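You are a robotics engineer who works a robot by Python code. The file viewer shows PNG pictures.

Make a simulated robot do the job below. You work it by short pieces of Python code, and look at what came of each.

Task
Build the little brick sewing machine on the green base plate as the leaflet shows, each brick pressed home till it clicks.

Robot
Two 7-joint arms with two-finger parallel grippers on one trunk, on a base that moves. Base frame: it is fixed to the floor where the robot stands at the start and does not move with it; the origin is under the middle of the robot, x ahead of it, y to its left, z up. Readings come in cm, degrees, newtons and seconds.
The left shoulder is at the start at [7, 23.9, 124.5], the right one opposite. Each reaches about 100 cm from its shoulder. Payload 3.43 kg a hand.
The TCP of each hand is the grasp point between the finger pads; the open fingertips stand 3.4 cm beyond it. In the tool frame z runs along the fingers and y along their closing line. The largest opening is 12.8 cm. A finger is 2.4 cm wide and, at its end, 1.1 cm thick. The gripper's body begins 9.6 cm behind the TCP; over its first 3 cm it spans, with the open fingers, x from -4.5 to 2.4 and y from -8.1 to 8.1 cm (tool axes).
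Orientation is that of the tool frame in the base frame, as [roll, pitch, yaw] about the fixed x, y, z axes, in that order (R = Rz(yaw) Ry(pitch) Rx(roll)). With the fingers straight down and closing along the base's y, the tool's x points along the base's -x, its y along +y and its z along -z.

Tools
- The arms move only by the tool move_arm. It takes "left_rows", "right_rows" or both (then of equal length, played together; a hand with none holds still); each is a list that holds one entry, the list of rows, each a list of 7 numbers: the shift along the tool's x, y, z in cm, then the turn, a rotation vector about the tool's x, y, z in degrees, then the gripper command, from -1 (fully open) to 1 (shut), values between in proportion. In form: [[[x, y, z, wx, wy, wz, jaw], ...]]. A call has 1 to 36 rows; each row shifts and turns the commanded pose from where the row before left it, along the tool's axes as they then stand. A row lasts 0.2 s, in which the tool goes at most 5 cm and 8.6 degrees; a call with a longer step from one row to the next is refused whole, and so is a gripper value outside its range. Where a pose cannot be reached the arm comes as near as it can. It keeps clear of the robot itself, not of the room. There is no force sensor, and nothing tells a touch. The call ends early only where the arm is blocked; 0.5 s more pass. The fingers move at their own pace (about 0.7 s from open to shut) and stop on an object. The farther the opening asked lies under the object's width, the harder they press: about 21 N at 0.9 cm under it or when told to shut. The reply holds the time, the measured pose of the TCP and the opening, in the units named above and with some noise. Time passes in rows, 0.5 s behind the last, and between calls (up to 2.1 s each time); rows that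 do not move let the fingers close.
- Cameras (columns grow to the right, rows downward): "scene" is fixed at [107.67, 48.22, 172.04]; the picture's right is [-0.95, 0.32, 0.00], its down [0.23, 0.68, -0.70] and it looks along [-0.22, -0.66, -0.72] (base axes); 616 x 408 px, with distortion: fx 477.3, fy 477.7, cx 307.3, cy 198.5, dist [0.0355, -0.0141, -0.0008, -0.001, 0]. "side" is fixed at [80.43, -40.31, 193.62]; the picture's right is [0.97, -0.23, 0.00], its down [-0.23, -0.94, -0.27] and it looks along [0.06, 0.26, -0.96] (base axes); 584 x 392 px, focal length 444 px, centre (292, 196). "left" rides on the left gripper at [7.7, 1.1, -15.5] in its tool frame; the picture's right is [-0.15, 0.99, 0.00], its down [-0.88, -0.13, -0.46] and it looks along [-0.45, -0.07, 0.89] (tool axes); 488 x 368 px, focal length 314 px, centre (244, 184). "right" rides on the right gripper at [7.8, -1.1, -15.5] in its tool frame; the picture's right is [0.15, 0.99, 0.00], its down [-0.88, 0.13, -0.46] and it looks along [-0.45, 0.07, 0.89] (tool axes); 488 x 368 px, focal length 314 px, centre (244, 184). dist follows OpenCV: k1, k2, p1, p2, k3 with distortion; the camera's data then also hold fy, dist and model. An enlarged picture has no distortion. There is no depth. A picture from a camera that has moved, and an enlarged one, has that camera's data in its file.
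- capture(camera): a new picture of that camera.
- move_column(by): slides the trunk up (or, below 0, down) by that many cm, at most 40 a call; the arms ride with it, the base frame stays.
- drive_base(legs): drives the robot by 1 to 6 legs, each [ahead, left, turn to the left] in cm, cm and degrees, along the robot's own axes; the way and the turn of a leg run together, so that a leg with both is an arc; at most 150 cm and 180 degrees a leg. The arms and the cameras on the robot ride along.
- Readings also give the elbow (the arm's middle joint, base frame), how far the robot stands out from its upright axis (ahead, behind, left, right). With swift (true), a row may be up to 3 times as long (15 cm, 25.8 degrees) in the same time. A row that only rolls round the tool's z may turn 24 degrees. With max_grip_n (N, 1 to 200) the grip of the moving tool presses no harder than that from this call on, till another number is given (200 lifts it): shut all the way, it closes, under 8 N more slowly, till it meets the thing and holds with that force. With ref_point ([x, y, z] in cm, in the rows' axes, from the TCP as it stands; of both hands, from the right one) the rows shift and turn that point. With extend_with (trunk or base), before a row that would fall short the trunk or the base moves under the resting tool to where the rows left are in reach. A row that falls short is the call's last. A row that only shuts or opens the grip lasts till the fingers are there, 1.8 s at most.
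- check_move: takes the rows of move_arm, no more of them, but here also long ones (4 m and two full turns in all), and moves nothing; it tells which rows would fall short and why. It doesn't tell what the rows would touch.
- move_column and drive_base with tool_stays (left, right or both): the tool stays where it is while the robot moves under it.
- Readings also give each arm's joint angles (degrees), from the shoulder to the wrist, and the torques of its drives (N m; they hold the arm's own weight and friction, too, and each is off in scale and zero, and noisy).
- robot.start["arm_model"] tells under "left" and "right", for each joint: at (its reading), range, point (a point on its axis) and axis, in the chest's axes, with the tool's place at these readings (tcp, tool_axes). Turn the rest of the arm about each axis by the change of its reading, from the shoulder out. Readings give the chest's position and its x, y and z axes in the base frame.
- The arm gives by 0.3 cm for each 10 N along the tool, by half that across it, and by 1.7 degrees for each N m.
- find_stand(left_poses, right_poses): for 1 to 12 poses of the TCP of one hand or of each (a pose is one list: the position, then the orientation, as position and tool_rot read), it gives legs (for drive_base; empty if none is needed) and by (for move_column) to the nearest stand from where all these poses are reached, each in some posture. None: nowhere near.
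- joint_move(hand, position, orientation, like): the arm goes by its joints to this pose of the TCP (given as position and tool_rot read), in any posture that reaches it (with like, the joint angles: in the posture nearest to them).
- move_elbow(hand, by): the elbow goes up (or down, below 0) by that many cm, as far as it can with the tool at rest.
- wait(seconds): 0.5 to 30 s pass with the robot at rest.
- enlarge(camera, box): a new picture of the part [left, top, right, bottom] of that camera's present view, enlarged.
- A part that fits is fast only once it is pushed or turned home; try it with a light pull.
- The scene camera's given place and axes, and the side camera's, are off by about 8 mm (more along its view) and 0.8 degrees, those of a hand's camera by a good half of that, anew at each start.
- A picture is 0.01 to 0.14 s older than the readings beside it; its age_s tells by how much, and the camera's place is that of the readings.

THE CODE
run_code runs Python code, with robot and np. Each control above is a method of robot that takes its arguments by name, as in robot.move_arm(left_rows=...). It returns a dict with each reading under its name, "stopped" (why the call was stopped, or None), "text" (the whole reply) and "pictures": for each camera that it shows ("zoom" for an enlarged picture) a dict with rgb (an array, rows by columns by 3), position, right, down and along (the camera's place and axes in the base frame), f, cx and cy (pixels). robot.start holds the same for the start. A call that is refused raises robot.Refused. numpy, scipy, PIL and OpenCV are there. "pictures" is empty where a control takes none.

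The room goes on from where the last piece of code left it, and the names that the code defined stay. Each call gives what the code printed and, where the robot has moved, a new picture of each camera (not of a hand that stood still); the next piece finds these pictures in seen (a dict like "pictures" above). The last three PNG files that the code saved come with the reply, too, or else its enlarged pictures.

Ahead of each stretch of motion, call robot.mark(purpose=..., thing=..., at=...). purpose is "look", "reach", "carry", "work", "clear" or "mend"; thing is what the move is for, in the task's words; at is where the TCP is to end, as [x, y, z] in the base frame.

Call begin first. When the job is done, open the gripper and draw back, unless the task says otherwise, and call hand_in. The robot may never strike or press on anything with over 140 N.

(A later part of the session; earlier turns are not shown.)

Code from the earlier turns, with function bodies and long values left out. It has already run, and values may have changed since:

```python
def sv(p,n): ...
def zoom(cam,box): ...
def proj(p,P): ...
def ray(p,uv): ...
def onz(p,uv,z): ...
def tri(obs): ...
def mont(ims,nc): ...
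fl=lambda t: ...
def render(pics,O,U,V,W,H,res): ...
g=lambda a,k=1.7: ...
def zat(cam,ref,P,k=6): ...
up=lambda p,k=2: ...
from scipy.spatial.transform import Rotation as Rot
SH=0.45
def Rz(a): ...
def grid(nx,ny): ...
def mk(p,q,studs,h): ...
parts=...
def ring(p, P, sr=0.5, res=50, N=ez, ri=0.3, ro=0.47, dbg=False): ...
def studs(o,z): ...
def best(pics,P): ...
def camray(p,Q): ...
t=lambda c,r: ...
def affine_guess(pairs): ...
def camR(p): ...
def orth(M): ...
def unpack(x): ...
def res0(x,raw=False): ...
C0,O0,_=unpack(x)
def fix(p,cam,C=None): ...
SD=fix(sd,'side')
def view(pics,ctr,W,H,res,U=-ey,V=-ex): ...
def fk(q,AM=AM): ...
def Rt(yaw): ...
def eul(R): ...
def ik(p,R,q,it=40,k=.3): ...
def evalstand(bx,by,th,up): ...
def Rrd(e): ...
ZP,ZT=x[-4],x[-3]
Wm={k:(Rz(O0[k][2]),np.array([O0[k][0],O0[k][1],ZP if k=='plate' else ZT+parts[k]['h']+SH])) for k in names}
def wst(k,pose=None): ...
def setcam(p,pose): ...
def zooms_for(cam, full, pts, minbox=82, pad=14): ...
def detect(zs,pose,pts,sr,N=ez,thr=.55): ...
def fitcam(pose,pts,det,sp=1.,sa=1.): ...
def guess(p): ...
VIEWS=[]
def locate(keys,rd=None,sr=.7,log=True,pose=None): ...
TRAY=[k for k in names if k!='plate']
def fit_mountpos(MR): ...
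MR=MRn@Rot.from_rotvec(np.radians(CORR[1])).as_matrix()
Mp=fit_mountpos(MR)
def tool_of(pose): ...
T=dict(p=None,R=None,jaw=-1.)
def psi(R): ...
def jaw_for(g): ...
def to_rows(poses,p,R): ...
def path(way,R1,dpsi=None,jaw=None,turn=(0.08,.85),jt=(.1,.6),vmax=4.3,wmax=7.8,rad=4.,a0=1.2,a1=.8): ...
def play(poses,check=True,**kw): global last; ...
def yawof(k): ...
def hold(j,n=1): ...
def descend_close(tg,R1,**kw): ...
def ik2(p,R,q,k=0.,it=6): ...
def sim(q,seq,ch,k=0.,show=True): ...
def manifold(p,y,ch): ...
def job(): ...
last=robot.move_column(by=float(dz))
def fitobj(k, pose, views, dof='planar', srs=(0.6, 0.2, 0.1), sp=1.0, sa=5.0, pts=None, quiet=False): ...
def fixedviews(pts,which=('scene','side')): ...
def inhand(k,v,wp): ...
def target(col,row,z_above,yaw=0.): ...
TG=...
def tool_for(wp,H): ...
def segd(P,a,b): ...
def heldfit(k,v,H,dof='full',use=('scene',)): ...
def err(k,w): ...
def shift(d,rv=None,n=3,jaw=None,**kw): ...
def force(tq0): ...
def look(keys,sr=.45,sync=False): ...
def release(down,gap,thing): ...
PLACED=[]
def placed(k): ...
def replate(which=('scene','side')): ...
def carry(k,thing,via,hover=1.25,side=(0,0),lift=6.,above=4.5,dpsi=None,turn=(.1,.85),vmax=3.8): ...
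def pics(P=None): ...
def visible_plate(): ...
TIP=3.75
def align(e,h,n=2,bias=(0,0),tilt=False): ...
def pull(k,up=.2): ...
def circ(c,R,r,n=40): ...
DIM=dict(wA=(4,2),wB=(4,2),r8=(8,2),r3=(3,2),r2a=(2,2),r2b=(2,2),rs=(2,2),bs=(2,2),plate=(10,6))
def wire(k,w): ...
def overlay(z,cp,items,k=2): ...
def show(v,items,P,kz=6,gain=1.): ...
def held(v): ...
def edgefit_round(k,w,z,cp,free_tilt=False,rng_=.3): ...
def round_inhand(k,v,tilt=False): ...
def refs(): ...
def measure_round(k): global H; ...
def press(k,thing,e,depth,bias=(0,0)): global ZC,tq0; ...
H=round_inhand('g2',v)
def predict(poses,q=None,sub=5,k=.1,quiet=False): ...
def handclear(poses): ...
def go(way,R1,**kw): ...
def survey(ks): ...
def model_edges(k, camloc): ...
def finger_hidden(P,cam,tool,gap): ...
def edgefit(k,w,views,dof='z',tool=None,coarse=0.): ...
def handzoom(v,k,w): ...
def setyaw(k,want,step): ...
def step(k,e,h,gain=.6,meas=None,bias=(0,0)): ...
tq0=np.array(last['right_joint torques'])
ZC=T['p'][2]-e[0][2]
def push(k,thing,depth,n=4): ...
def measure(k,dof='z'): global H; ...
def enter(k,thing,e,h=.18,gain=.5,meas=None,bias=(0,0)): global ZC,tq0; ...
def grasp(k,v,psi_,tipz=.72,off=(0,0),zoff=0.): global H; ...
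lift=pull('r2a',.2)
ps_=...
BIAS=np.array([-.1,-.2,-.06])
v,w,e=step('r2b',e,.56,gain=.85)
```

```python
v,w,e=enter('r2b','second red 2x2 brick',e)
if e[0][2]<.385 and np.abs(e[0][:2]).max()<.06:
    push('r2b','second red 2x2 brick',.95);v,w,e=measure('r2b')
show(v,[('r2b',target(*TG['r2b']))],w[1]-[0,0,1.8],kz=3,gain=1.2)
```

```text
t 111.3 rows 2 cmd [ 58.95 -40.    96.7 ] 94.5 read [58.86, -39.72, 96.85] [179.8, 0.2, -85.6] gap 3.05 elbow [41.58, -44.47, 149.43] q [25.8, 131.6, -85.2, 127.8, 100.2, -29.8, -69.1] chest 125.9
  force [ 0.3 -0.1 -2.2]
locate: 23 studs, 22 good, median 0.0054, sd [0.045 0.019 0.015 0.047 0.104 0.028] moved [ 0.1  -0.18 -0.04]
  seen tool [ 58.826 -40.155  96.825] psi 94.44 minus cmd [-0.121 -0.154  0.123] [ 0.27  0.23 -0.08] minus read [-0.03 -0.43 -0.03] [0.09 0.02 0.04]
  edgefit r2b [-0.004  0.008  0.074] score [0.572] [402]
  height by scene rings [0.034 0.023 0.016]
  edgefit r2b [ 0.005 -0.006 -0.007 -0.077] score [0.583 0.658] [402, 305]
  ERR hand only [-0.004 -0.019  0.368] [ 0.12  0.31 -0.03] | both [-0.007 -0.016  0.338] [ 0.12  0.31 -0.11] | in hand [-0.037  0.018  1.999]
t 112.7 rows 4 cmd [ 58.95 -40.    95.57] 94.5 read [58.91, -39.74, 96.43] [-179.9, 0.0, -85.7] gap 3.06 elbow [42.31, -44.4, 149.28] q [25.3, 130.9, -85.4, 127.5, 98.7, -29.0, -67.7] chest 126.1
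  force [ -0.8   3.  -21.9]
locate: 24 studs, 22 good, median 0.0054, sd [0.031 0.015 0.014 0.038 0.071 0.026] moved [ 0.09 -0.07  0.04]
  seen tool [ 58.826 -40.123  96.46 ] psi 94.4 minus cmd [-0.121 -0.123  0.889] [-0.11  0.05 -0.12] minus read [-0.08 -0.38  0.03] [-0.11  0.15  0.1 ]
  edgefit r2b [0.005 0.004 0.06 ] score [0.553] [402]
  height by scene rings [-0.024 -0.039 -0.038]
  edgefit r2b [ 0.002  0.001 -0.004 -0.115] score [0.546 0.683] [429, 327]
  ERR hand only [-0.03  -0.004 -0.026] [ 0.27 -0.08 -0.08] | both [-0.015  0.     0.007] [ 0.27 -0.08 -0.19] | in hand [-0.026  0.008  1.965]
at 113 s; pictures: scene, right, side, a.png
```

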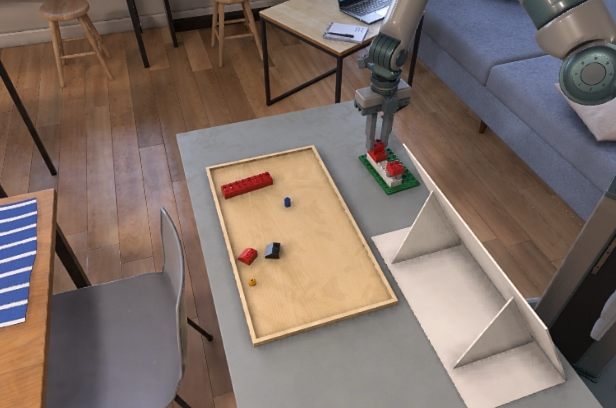

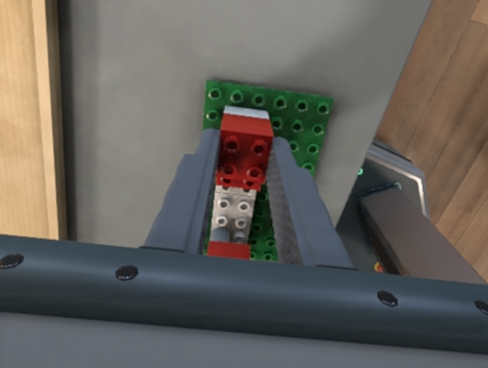

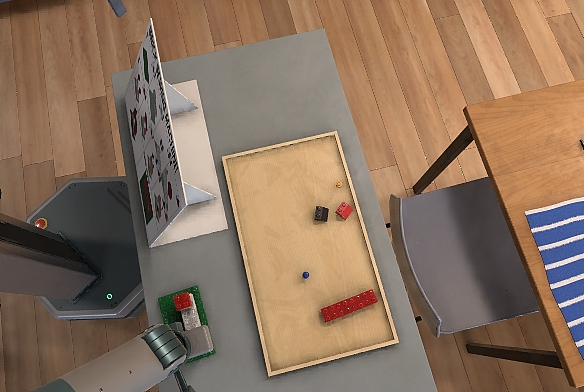

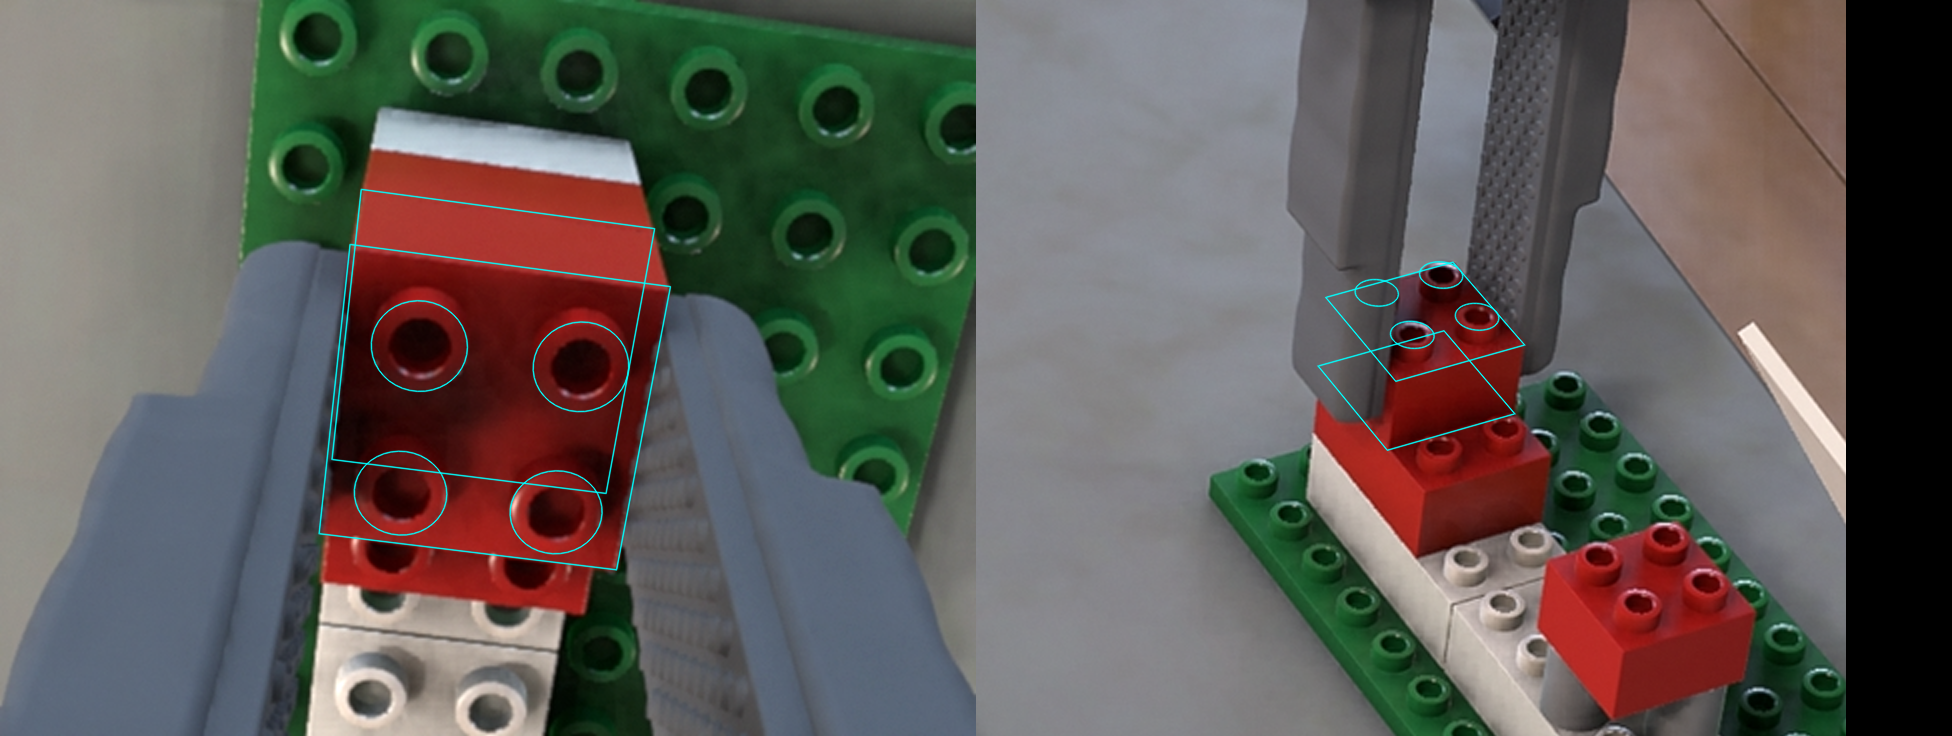

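```python
lift=pull('r2b',.2)
if lift>.08:
    release(.2,5.0,'second red 2x2 brick');placed('r2b')
    c=Wm['r8'][1];ps_=yawof('r8')
    robot.mark(purpose='reach',thing='red 2x8 brick',at=[c[0],c[1],92.9])
    go([T['p']+[0,0,5],[c[0]-1,c[1],101.5],np.array([c[0],c[1],96.1])],Rt(ps_),rad=[2.5,4],turn=(.08,.9))
    v=look(TRAY);replate();survey(['r2a','r2b'])
pics()
```

```text
t 113.9 rows 3 cmd [ 58.95 -40.    96.72] 94.5 read [58.76, -39.81, 96.64] [179.9, 0.0, -85.6] gap 3.05 elbow [41.78, -44.36, 149.57] q [25.4, 131.5, -85.2, 128.1, 99.1, -29.2, -67.9] chest 125.92
  fit plate [27, 17] res [0.007 0.015 0.021] change [-0.071  0.057  0.214  0.121  0.28  -0.063] sd [0.001 0.001 0.002 0.018 0.024 0.011]
  PULL: plate under the part rose by 0.194 force [-0.5  0.5  4.2]
t 114.9 rows 2 cmd [ 58.95 -40.    96.52] 94.5 read [58.91, -39.85, 96.56] [179.8, 0.0, -85.6] gap 4.99 elbow [42.24, -44.51, 149.32] q [25.3, 131.3, -85.2, 127.9, 99.1, -29.3, -67.9] chest 125.93
predict: rows 17 err 0.0 max step 11 clear arm/hand [19.3 14.4] q end [-38. 108.  -5.  63. 127. -61.  -6.] elbow [ 63. -38. 134.] margin [28. 12. 63. 16. 37. 52. 99.]
  hand clearance 16.3
t 119.2 rows 17 cmd [ 93.91 -40.13  96.1 ] 6.9 read [93.73, -40.04, 95.95] [-179.9, 0.1, -173.2] gap 4.99 elbow [63.11, -37.53, 135.25] q [-35.0, 110.2, -11.0, 64.6, 130.8, -58.4, -6.3] chest 125.78
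locate: 17 studs, 17 good, median 0.0024, sd [0.025 0.05  0.024 0.102 0.11  0.051] moved [0.06 0.15 0.03]
  seen tool [ 93.62  -40.149  95.959] psi 6.84 minus cmd [-0.292 -0.015 -0.141] [-0.04  0.06 -0.07] minus read [-0.11 -0.11  0.01] [0.04 0.17 0.04]
  fit plate [27, 1] res [0.008 0.016 0.018] change [ 0.041  0.018 -0.097] sd [0.001 0.002 0.011]
  survey r2a [4, 0] [-0.027  0.026  0.035] [ 0.    0.   -0.01]
  survey r2b [4, 0] [-0.02   0.025  0.034] [ 0.    0.   -0.15]
at 119 s; pictures: scene, right, side, a.png
```

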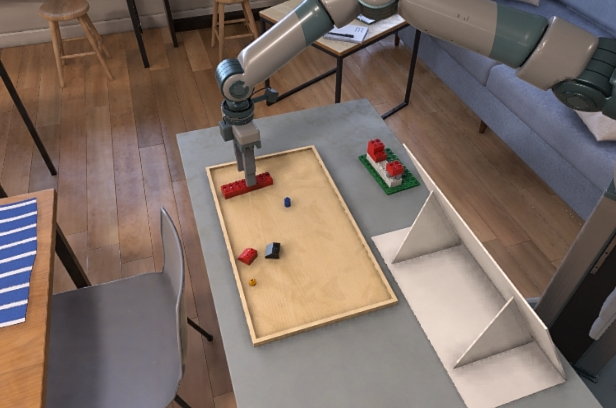

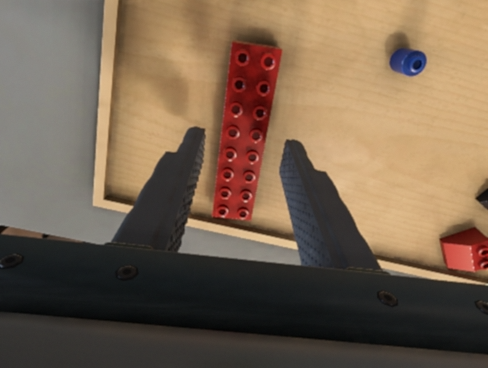

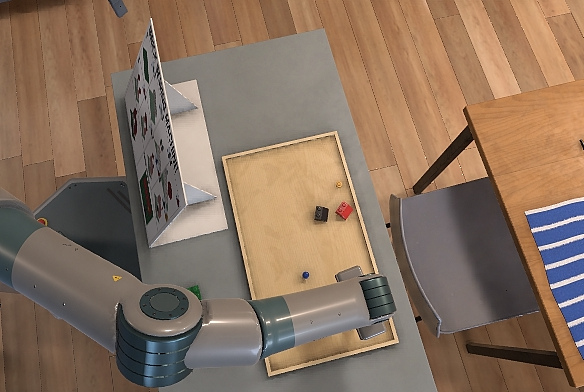

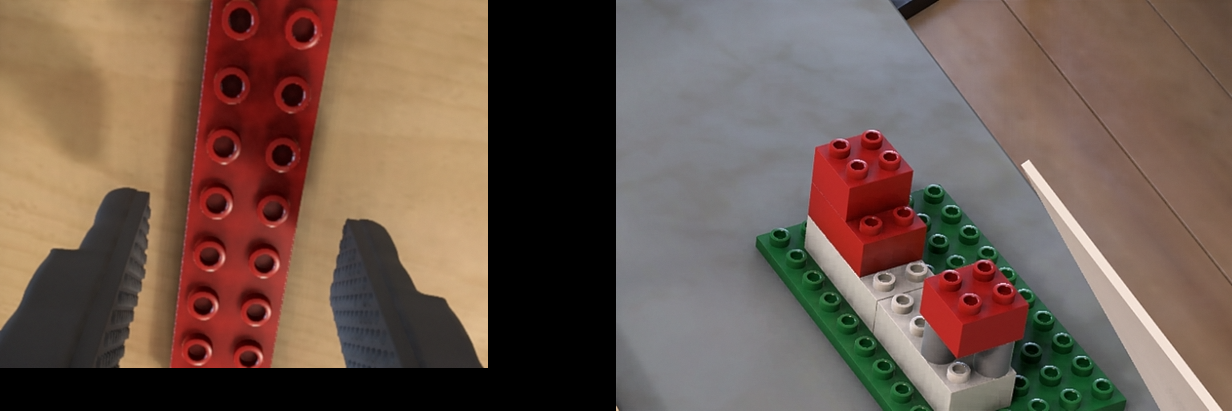

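```python
v=grasp('r8',v,ps_)
assert abs(last['right_finger_gap']-3.06)<.12
setyaw('r8',95,180)
BIAS=np.array([-.12,-.17,-.06])
carry('r8','red 2x8 brick',[],hover=1.1,lift=9.5,above=3.2,turn=(.1,.8))
v,w,e=measure('r8','full')
show(v,[('r8',w),('r2a',Wm['r2a']),('r2b',Wm['r2b'])],w[1]-[0,0,1.],kz=1.8,gain=1.2)
```

```text
t 120.9 rows 5 cmd [ 94.2  -40.12  93.02] 6.9 read [94.34, -40.06, 93.09] [-180.0, 0.0, -173.2] gap 3.06 elbow [64.35, -37.54, 133.29] q [-43.9, 109.0, -4.4, 62.0, 131.6, -56.8, -7.4] chest 125.78
locate: 1 studs, 1 good, median 0.0000, sd [0.345 0.607 0.865 0.956 0.945 0.978] moved [-0.17  0.02  0.02]
  seen tool [ 94.038 -40.309  93.107] psi 6.83 minus cmd [-0.167 -0.189  0.084] [ 0.01  0.05 -0.08] minus read [-0.3  -0.25  0.02] [0.01 0.05 0.03]
  look not used
  edgefit r8 [-0.078 -0.003 -0.002] score [0.694] [1395]
  in hand [0.077 0.006 2.1  ] [-180.      0.    179.89]
r8 (4.5, 1.5, 7.68, 180)
predict: rows 20 err 0.0 max step 11 clear arm/hand [17.8 11.8] q end [ 27. 134. -78. 135.  96. -35. -59.] elbow [ 41. -44. 151.] margin [ 22.  11.  69.   9.  32.  50. 105.]
  hand clearance 12.1
t 125.9 rows 20 cmd [ 58.58 -35.07  99.67] 94.5 read [58.74, -34.81, 99.64] [179.8, 0.3, -85.8] gap 3.06 elbow [41.5, -42.86, 151.71] q [23.3, 134.6, -77.3, 135.0, 97.7, -32.2, -59.4] chest 125.83
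locate: 23 studs, 18 good, median 0.0083, sd [0.031 0.051 0.018 0.11  0.064 0.03 ] moved [ 0.67 -0.01 -0.12]
  seen tool [ 58.859 -35.143  99.551] psi 94.17 minus cmd [ 0.276 -0.073 -0.117] [ 0.11  1.84 -0.31] minus read [ 0.12 -0.33 -0.09] [-0.17  1.62 -0.03]
  edgefit r8 [-0.001 -0.028 -0.036] score [0.698] [1395]
  height by scene rings [-0.128 -0.161 -0.119 -0.155 -0.117 -0.147 -0.136 -0.164 -0.141]
  edgefit r8 [-0.009  0.001 -0.003 -0.24  -0.288  0.101] score [0.682 0.484] [1395, 991]
  ERR hand only [-0.047  0.332  1.044] [-1.83  0.26 -0.34] | both [0.011 0.336 1.183] [-1.56 -0.   -0.24] | in hand [0.162 0.008 1.961]
at 126 s; pictures: scene, right, side, a.png
```

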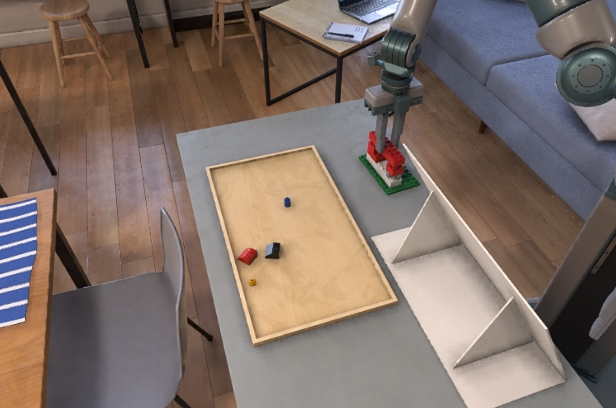

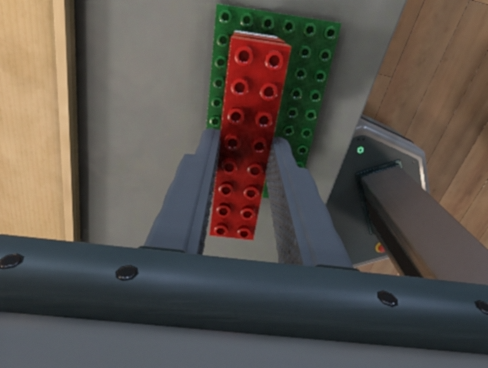

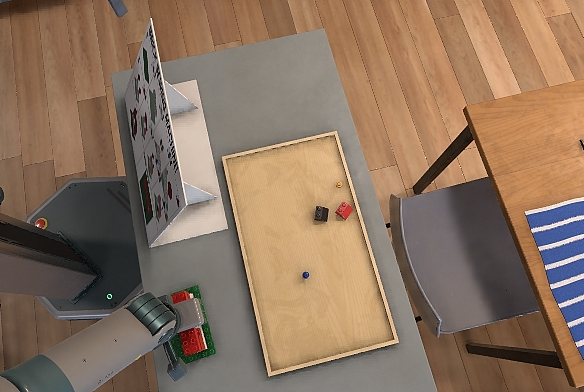

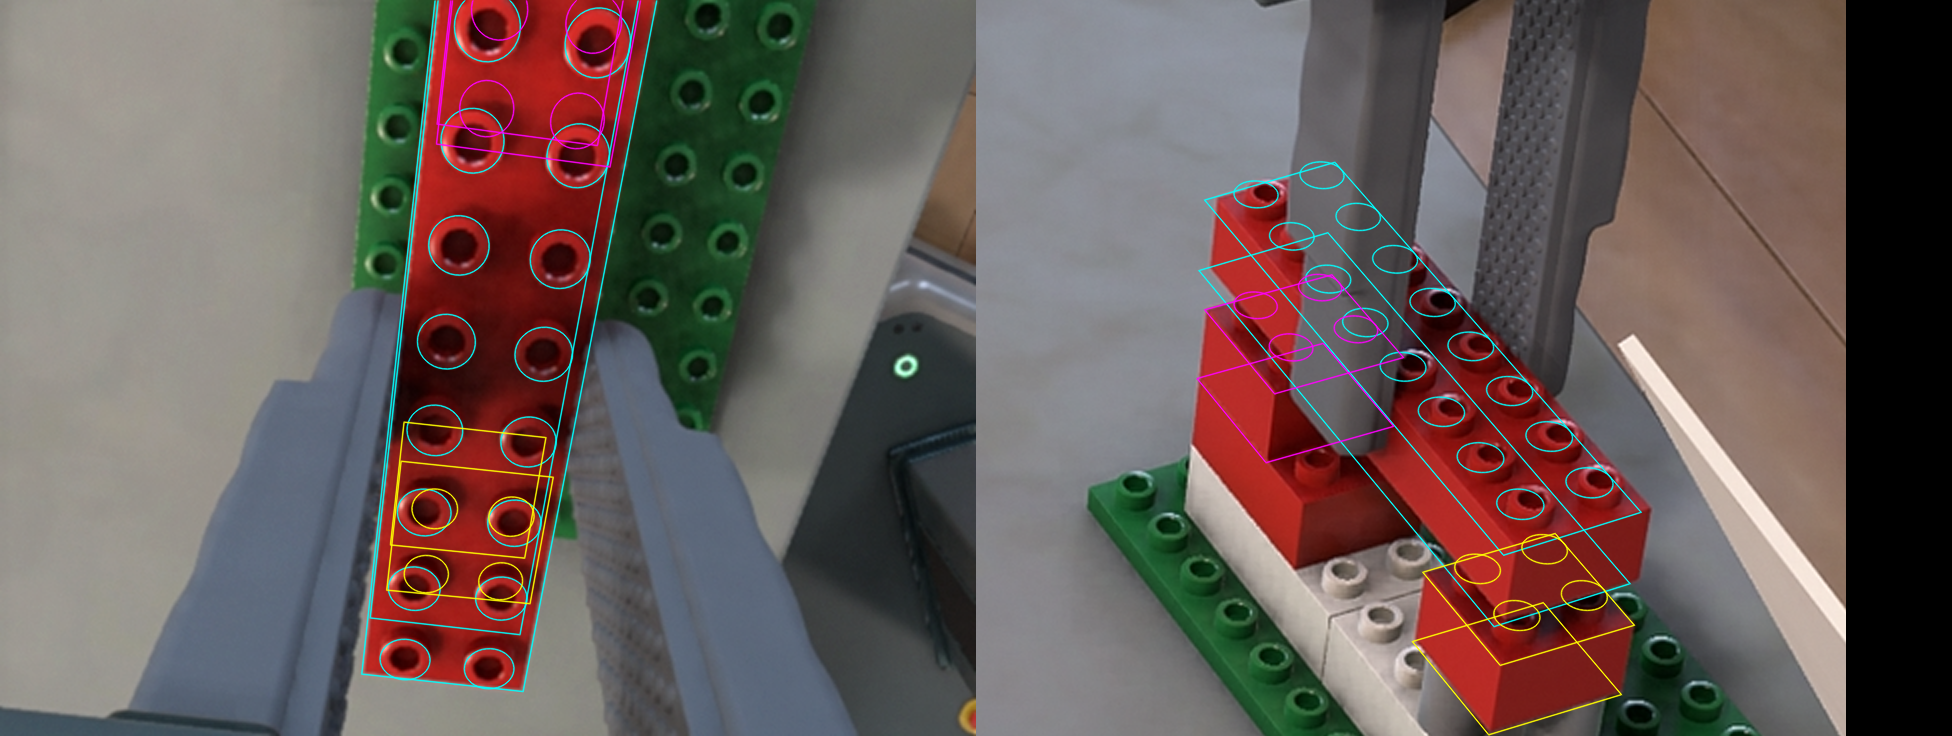

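```python
VIEWS.pop()
def box_hidden(P,cam,k,w,m=.3):
    R,o=w;d_=DIM.get(k,(1,1));lo=np.array([-d_[0]*.8-m,-d_[1]*.8-m,-SH-parts[k]['h']]);hi=np.array([d_[0]*.8+m,d_[1]*.8+m,-.05])
    A=(P-o)@R;d=(cam-o)@R-A;t1=(lo-A)/d;t2=(hi-A)/d;tn=np.minimum(t1,t2).max(1);tf=np.maximum(t1,t2).min(1)
    return (tn<tf)&(tf>1e-3)&(tn<1)
HELD=[None]
def refs():
    S=np.vstack([wst('plate')]+[wst(k) for k in PLACED if k in DIM])
    p_=np.array(last['right_position'])+[-.1,-.33,0];R_=Rrd(last['right_tool_rot']);cam=p_+R_@Mp
    hid=finger_hidden(S,cam,(p_,R_),last['right_finger_gap'])
    for k in PLACED: hid|=box_hidden(S,cam,k,Wm[k])
    if HELD[0]: hid|=box_hidden(S,cam,HELD[0],(R_@H[0],p_+R_@H[1]),.45)
    return [S[~hid]]
OFF=np.array([-.1,-.33,0.])
HELD[0]='r8'
v,w,e=measure('r8','full')
v,w,e=measure('r8','full')
show(v,[('r8',w),('r2a',Wm['r2a']),('r2b',Wm['r2b'])],w[1]-[0,0,1.],kz=1.8,gain=1.2)
```

```text
locate: 17 studs, 17 good, median 0.0043, sd [0.139 0.057 0.036 0.115 0.272 0.144] moved [ 0.09 -0.06  0.02]
  seen tool [ 58.634 -35.188  99.68 ] psi 94.13 minus cmd [ 0.05  -0.119  0.012] [ 0.33  0.63 -0.35] minus read [-0.11 -0.38  0.04] [ 0.05  0.4  -0.07]
  edgefit r8 [ 0.011 -0.002 -0.121] score [0.688] [1394]
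  height by scene rings [0.134 0.119 0.114 0.121 0.117 0.121 0.12  0.103 0.106 0.096]
  edgefit r8 [-0.02   0.01   0.01   0.073  1.176  0.127] score [0.679 0.688] [1395, 995]
  ERR hand only [0.037 0.161 1.31 ] [-0.33  0.11 -0.41] | both [-0.025  0.133  1.202] [-1.5   0.28 -0.28] | in hand [0.104 0.024 2.07 ]
locate: 17 studs, 17 good, median 0.0045, sd [0.139 0.057 0.036 0.115 0.272 0.144] moved [ 0.09 -0.06  0.02]
  seen tool [ 58.634 -35.188  99.68 ] psi 94.13 minus cmd [ 0.05  -0.119  0.012] [ 0.33  0.63 -0.35] minus read [-0.11 -0.38  0.04] [ 0.04  0.4  -0.07]
  edgefit r8 [ 0.02  -0.035 -0.115] score [0.689] [1360]
  height by scene rings [0.034 0.007 0.041 0.016 0.044 0.022 0.03  0.011 0.026]
  edgefit r8 [-0.016  0.022  0.021  0.028  0.207  0.108] score [0.682 0.682] [1361, 961]
  ERR hand only [0.012 0.15  1.202] [-1.5   0.28 -0.4 ] | both [-0.023  0.134  1.197] [-1.7   0.32 -0.29] | in hand [0.106 0.024 2.075]
at 126 s; pictures: a.png
```

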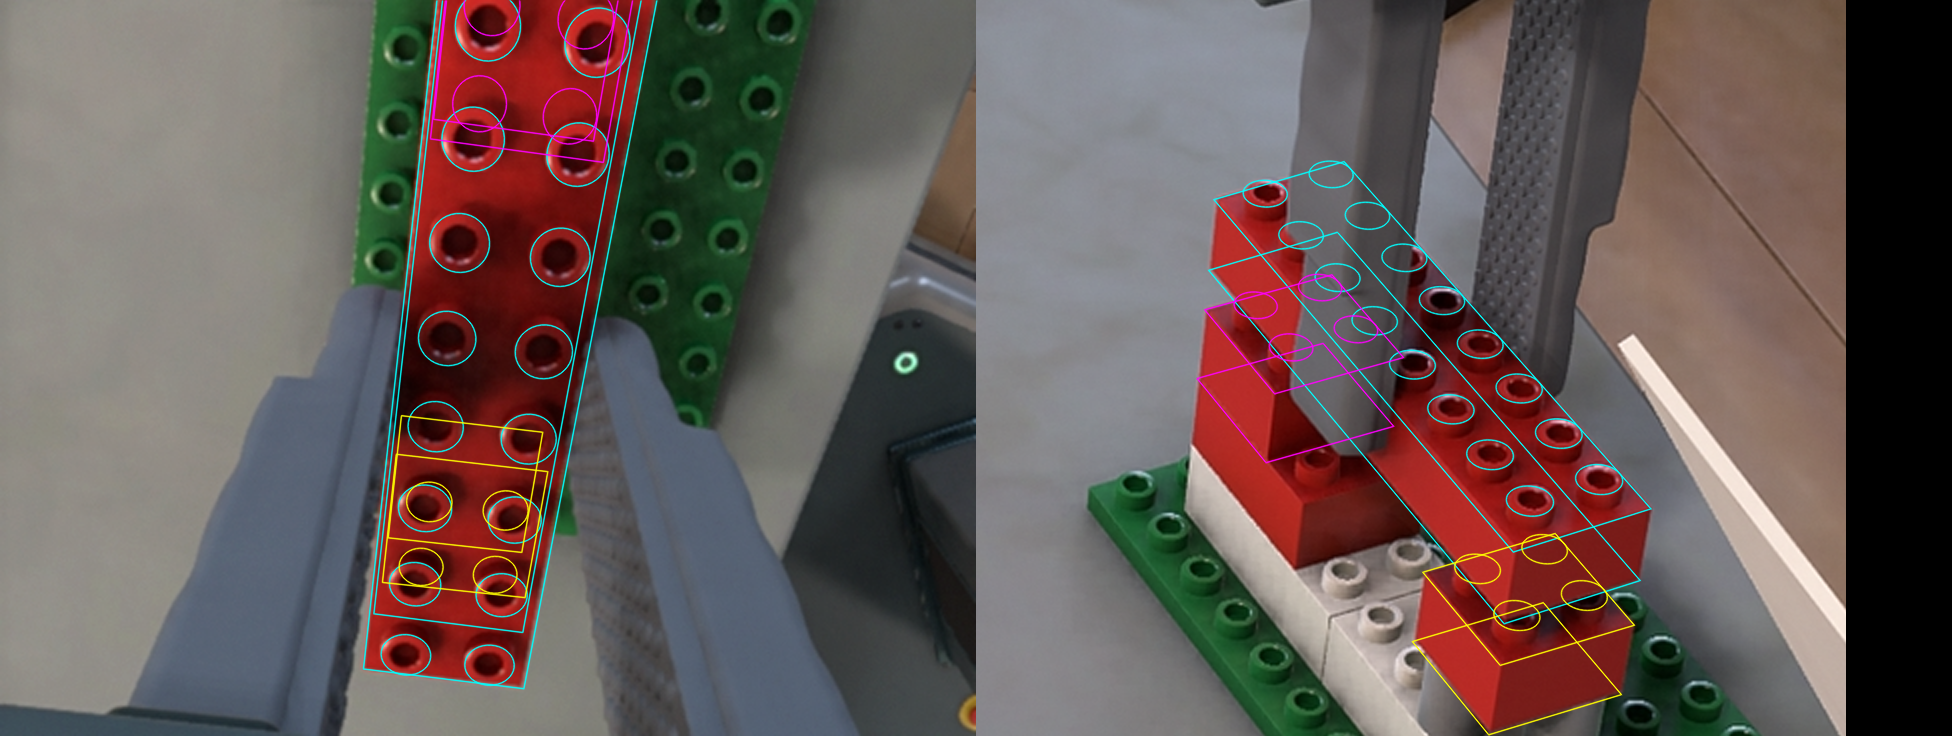

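```python
_fitcam=fitcam
def locate(keys,rd=None,sr=.7,log=True,pose=None):
    full=robot.capture(camera='right')['pictures']['right'];g0=pose
    pts=np.vstack([k if isinstance(k,np.ndarray) else wst(k) for k in keys])
    zs=zooms_for('right',setcam(full,pose),pts)
    for s_ in(sr,.2,.1):
        det=detect(zs,pose,pts,s_);pose,e,sdv=fitcam((pose[0],g0[1]) if s_==sr else g0,pts,det,sp=.5,sa=.06)
    print('locate: %d studs, %d good, median %.4f, sd'%(len(det),(e<.02).sum(),np.median(e)),sdv.round(3),'moved',(pose[0]-g0[0]).round(2))
    v=dict(full=full,pose=pose,zs=zs,rd=rd,sd=sdv);VIEWS.append(v);return v
R_=Rrd(last['right_tool_rot']);H=(Rot.from_euler('xyz',[180,0,179.89],degrees=True).as_matrix(),np.array([.1,.015,2.07]))
v,w,e=measure('r8','z')
def stereo(k,w,dof='z'):
    ws=fitobj(k,w,fixedviews(wst(k,w)),dof,srs=(.2,.08),sp=.3,sa=1);print('  stereo ERR',*err(k,ws));return ws
ws=stereo('r8',w);ws2=stereo('r8',w,'full')
z=zat('side',SD,w[1]);sv(overlay(z,C0['side'],[('r8',ws)]),'b.png')
show(v,[('r8',w),('r2a',Wm['r2a']),('r2b',Wm['r2b'])],w[1]-[0,0,1.],kz=1.8,gain=1.2)
```

```text
locate: 17 studs, 17 good, median 0.0051, sd [0.029 0.026 0.013 0.056 0.056 0.037] moved [-0.08 -0.05  0.07]
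  seen tool [ 58.561 -35.182  99.716] psi 94.14 minus cmd [-0.022 -0.113  0.048] [ 0.3   0.24 -0.34] minus read [-0.18 -0.37  0.08] [ 0.02  0.02 -0.06]
  edgefit r8 [ 0.005 -0.013 -0.044] score [0.692] [1361]
  height by scene rings [0.031 0.03  0.038 0.039 0.042 0.046 0.028 0.038 0.028]
  edgefit r8 [-0.001 -0.009  0.002  0.025] score [0.701 0.718] [1361, 963]
  ERR hand only [-0.024  0.089  1.237] [-0.22  0.32 -0.38] | both [-0.032  0.084  1.201] [-0.22  0.32 -0.35] | in hand [0.106 0.015 2.106]
  fit r8 [10, 8] res [0.005 0.01  0.018] change [0.027 0.012 0.015 0.069] sd [0.002 0.002 0.003 0.017]
  stereo ERR [-0.042  0.112  1.216] [-0.22  0.32 -0.28]
  fit r8 [10, 8] res [0.004 0.011 0.018] change [0.027 0.012 0.014 0.021 0.16  0.06 ] sd [0.002 0.002 0.003 0.046 0.177 0.02 ]
  stereo ERR [-0.042  0.112  1.215] [-0.38  0.35 -0.29]
at 126 s; pictures: b.png, a.png
```

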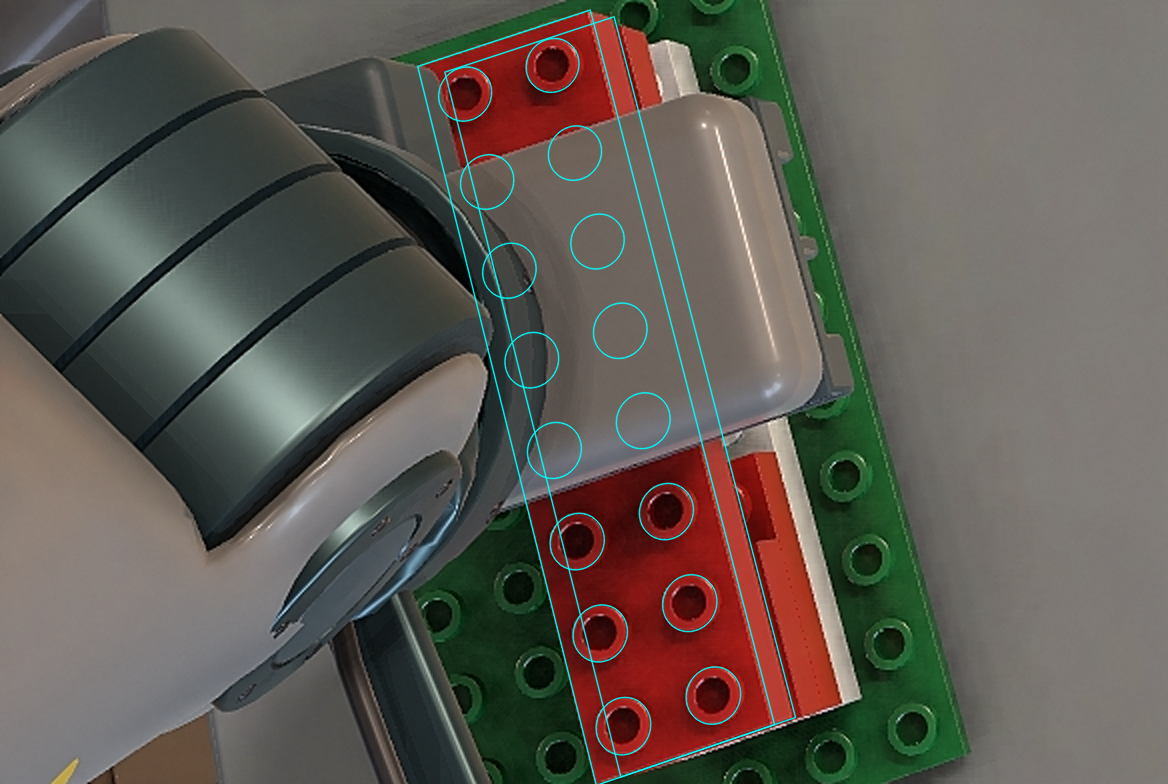

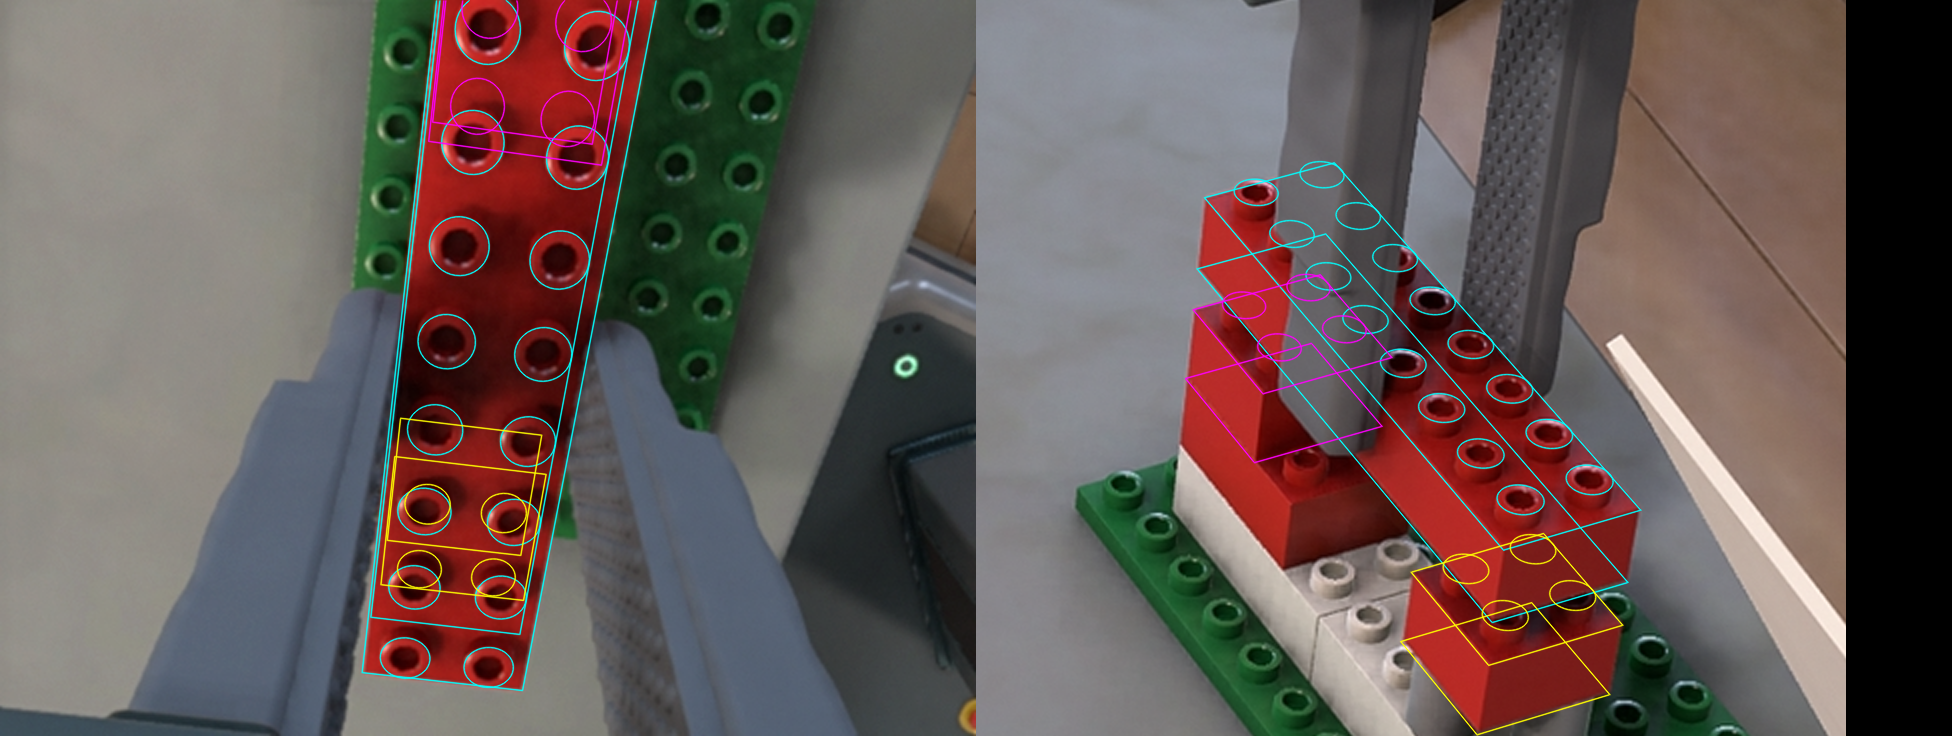

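```python
Rp=Wm['plate'][0]
play(shift(Rp@[.025,-.07,.58-e[0][2]],[0,0,.25],n=2))
v,w,e=measure('r8','z');ws=stereo('r8',w,'full')
show(v,[('r8',w),('r2a',Wm['r2a']),('r2b',Wm['r2b'])],w[1]-[0,0,1.],kz=1.8,gain=1.2)
```

```text
t 126.9 rows 2 cmd [ 58.52 -35.1   99.05] 94.7 read [58.62, -34.91, 99.11] [180.0, 0.3, -85.5] gap 3.06 elbow [41.75, -42.92, 151.59] q [22.9, 133.9, -78.0, 135.1, 95.4, -31.2, -58.0] chest 125.83
locate: 17 studs, 17 good, median 0.0058, sd [0.032 0.024 0.013 0.053 0.064 0.039] moved [-0.04 -0.   -0.07]
  seen tool [ 58.47  -35.246  99.038] psi 94.57 minus cmd [-0.046 -0.146 -0.008] [ 0.29  0.04 -0.16] minus read [-0.15 -0.34 -0.07] [-0.    0.01  0.07]
  edgefit r8 [ 0.003 -0.004 -0.028] score [0.685] [1361]
  height by scene rings [-0.017 -0.011 -0.013  0.008  0.007  0.009  0.009 -0.009  0.    -0.003]
  edgefit r8 [-0.004 -0.002  0.005  0.049] score [0.684 0.71 ] [1361, 962]
  ERR hand only [ 0.029 -0.001  0.524] [-0.01  0.3   0.05] | both [ 0.031 -0.005  0.531] [-0.01  0.3   0.1 ] | in hand [0.112 0.017 2.099]
  fit r8 [10, 8] res [0.005 0.009 0.02 ] change [ 0.03   0.026  0.038 -0.093  0.091  0.092] sd [0.002 0.002 0.003 0.046 0.171 0.021]
  stereo ERR [0.007 0.026 0.568] [-0.11  0.21  0.19]
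at 127 s; pictures: scene, right, side, a.png
```

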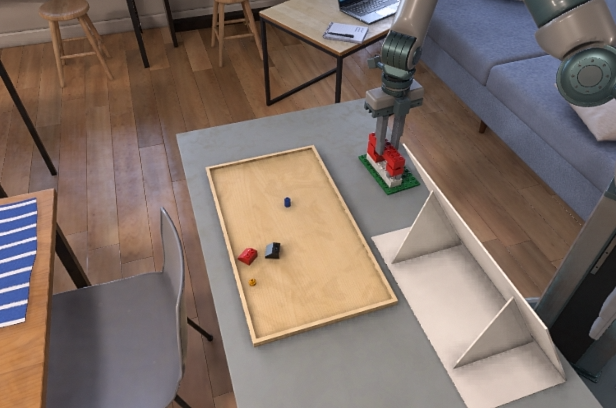

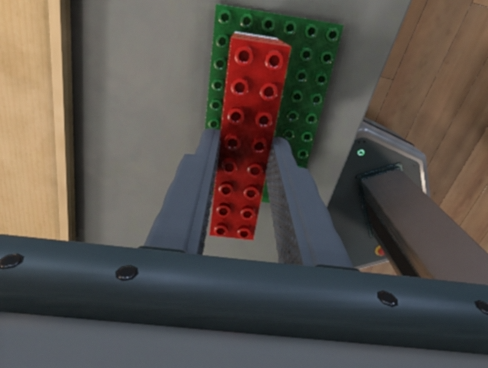

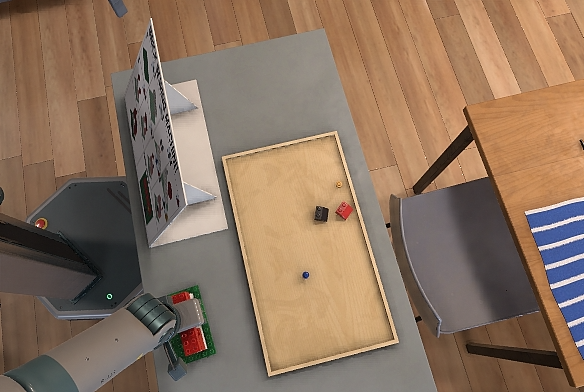

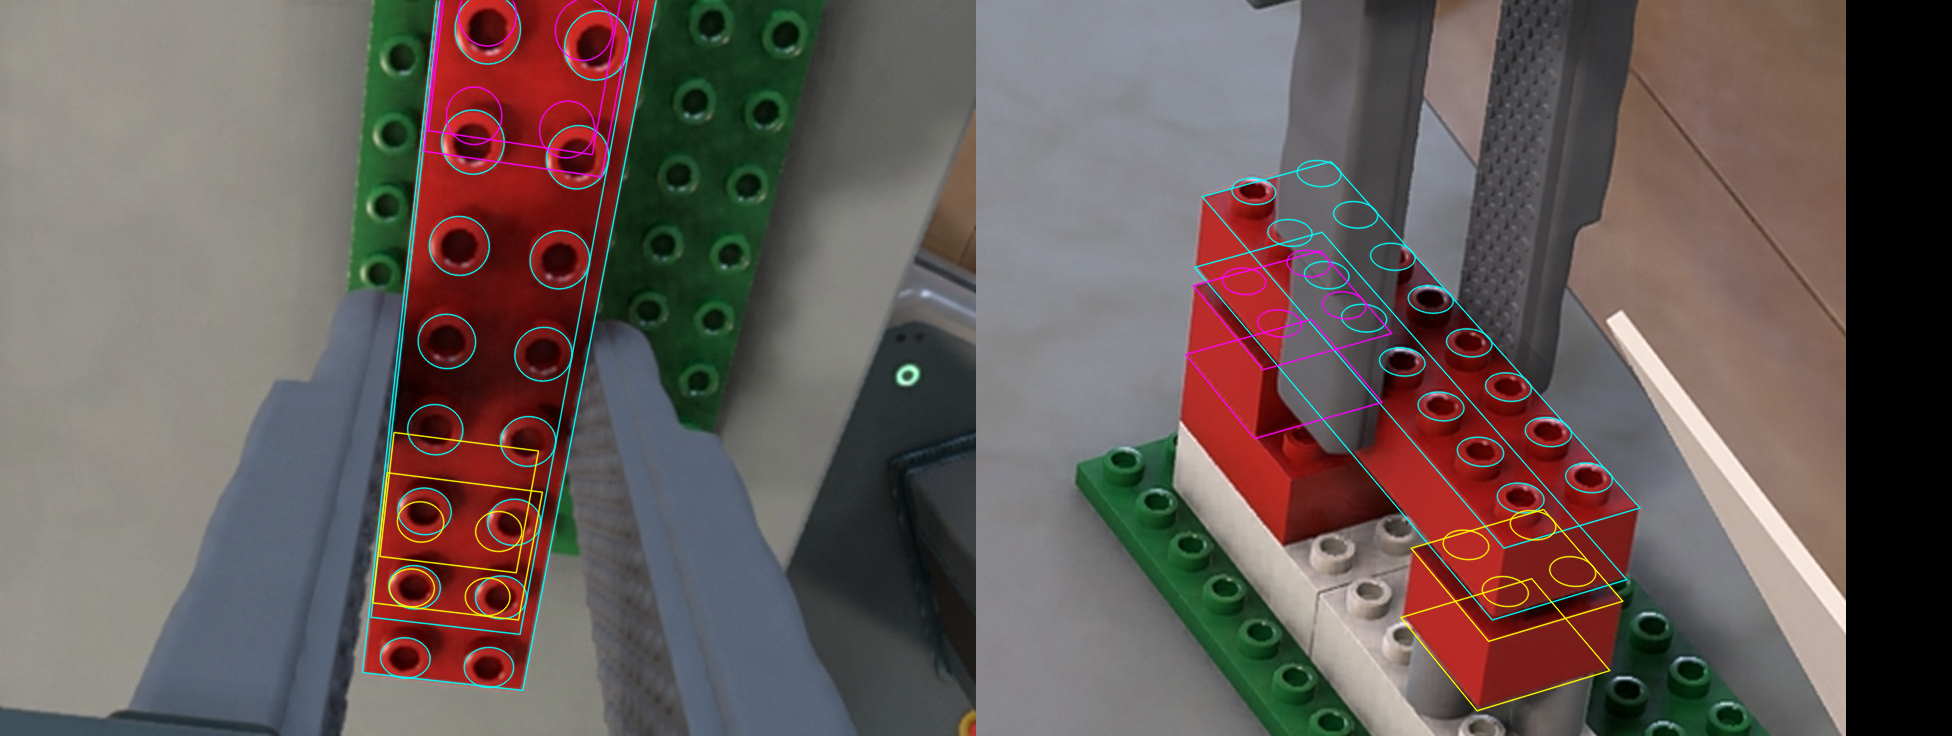

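```python
v,w,e=enter('r8','red 2x8 brick',e,h=.15);ws=stereo('r8',w,'full');es=err('r8',ws)
if e[0][2]<.39 and np.abs(e[0][:2]).max()<.06 and abs(es[1][1])<.6:
    push('r8','red 2x8 brick',1.2,n=5);v,w,e=measure('r8');ws=stereo('r8',w,'full')
show(v,[('r8',target(*TG['r8']))],w[1]-[0,0,1.],kz=1.8,gain=1.2)
```

```text
t 127.6 rows 2 cmd [ 58.52 -35.08  98.67] 94.7 read [58.58, -35.08, 98.9] [-179.9, 0.0, -85.4] gap 3.06 elbow [42.32, -42.69, 151.08] q [22.7, 133.6, -78.2, 135.1, 94.4, -30.9, -57.2] chest 125.85
  force [-1.1  1.7 -7.9]
locate: 16 studs, 16 good, median 0.0048, sd [0.031 0.025 0.013 0.055 0.061 0.04 ] moved [-0.01  0.19 -0.05]
  seen tool [ 58.469 -35.213  98.852] psi 94.4 minus cmd [-0.048 -0.129  0.186] [ 0.01 -0.01 -0.33] minus read [-0.11 -0.13 -0.05] [ 0.    0.09 -0.2 ]
  edgefit r8 [ 0.006  0.001 -0.058] score [0.687] [1361]
  height by scene rings [-0.064 -0.071 -0.064 -0.052 -0.055 -0.056 -0.051 -0.067 -0.063 -0.071]
  edgefit r8 [ 0.006 -0.005 -0.012 -0.031] score [0.678 0.704] [1395, 997]
  ERR hand only [0.008 0.003 0.344] [ 0.01  0.01 -0.13] | both [0.04  0.012 0.396] [ 0.01  0.01 -0.16] | in hand [0.144 0.001 2.048]
  fit r8 [10, 8] res [0.006 0.011 0.018] change [ 0.015 -0.057 -0.036 -0.04   0.044  0.272] sd [0.002 0.002 0.003 0.046 0.177 0.021]
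  stereo ERR [0.098 0.023 0.36 ] [-0.03 -0.03  0.11]
at 128 s; pictures: scene, side, a.png
```

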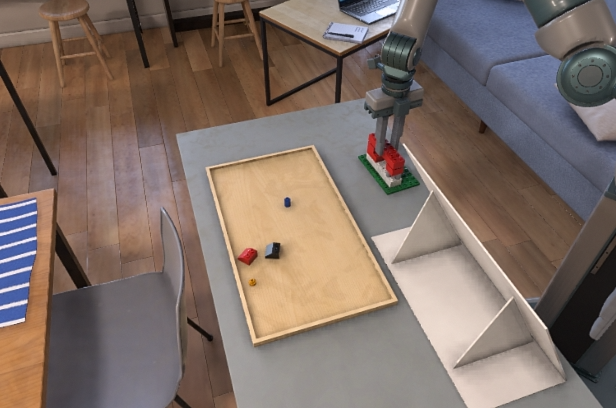

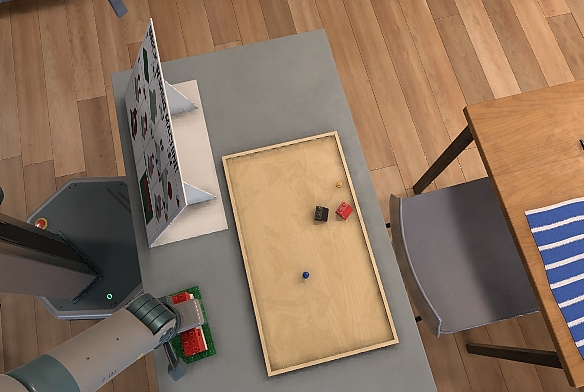

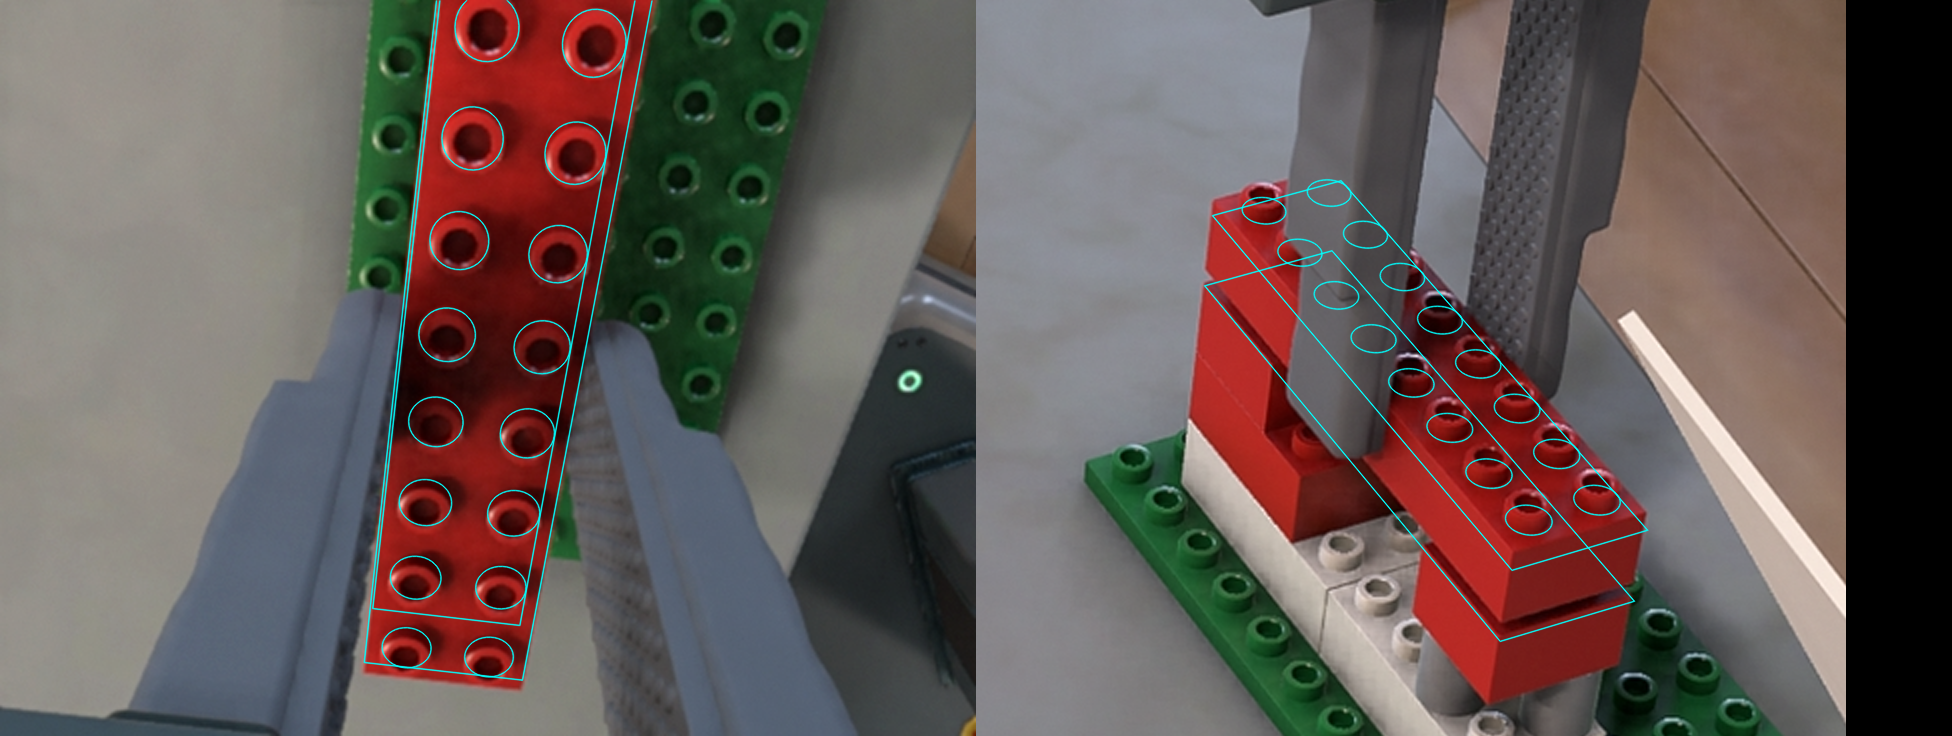

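```python
replate();v,w,e=measure('r8');ws=stereo('r8',w,'full')
show(v,[('r8',w),('r2a',Wm['r2a']),('r2b',Wm['r2b'])],w[1]-[0,0,1.],kz=1.8,gain=1.2)
```

```text
fit plate [21, 13] res [0.008 0.016 0.026] change [ 0.013 -0.116  0.169] sd [0.001 0.001 0.011]
locate: 17 studs, 17 good, median 0.0052, sd [0.027 0.025 0.012 0.054 0.055 0.036] moved [-0.01  0.08 -0.05]
  seen tool [ 58.47  -35.326  98.856] psi 94.56 minus cmd [-0.047 -0.242  0.19 ] [ 0.02 -0.09 -0.17] minus read [-0.11 -0.25 -0.04] [ 0.01  0.01 -0.04]
  edgefit r8 [-0.004  0.004  0.019] score [0.679] [1395]
  height by scene rings [0.068 0.071 0.07  0.087 0.083 0.09  0.087 0.067 0.073 0.068]
  edgefit r8 [-0.005  0.004  0.003  0.061] score [0.688 0.709] [1379, 982]
  ERR hand only [ 0.037 -0.001  0.401] [ 0.09  0.01 -0.15] | both [ 0.003 -0.01   0.331] [ 0.09  0.01 -0.09] | in hand [0.105 0.014 2.118]
  fit r8 [10, 8] res [0.006 0.011 0.017] change [ 0.028  0.019  0.029 -0.046  0.136  0.03 ] sd [0.002 0.002 0.003 0.046 0.177 0.021]
  stereo ERR [-0.014  0.02   0.36 ] [-0.05 -0.02 -0.06]
at 128 s; pictures: a.png
```

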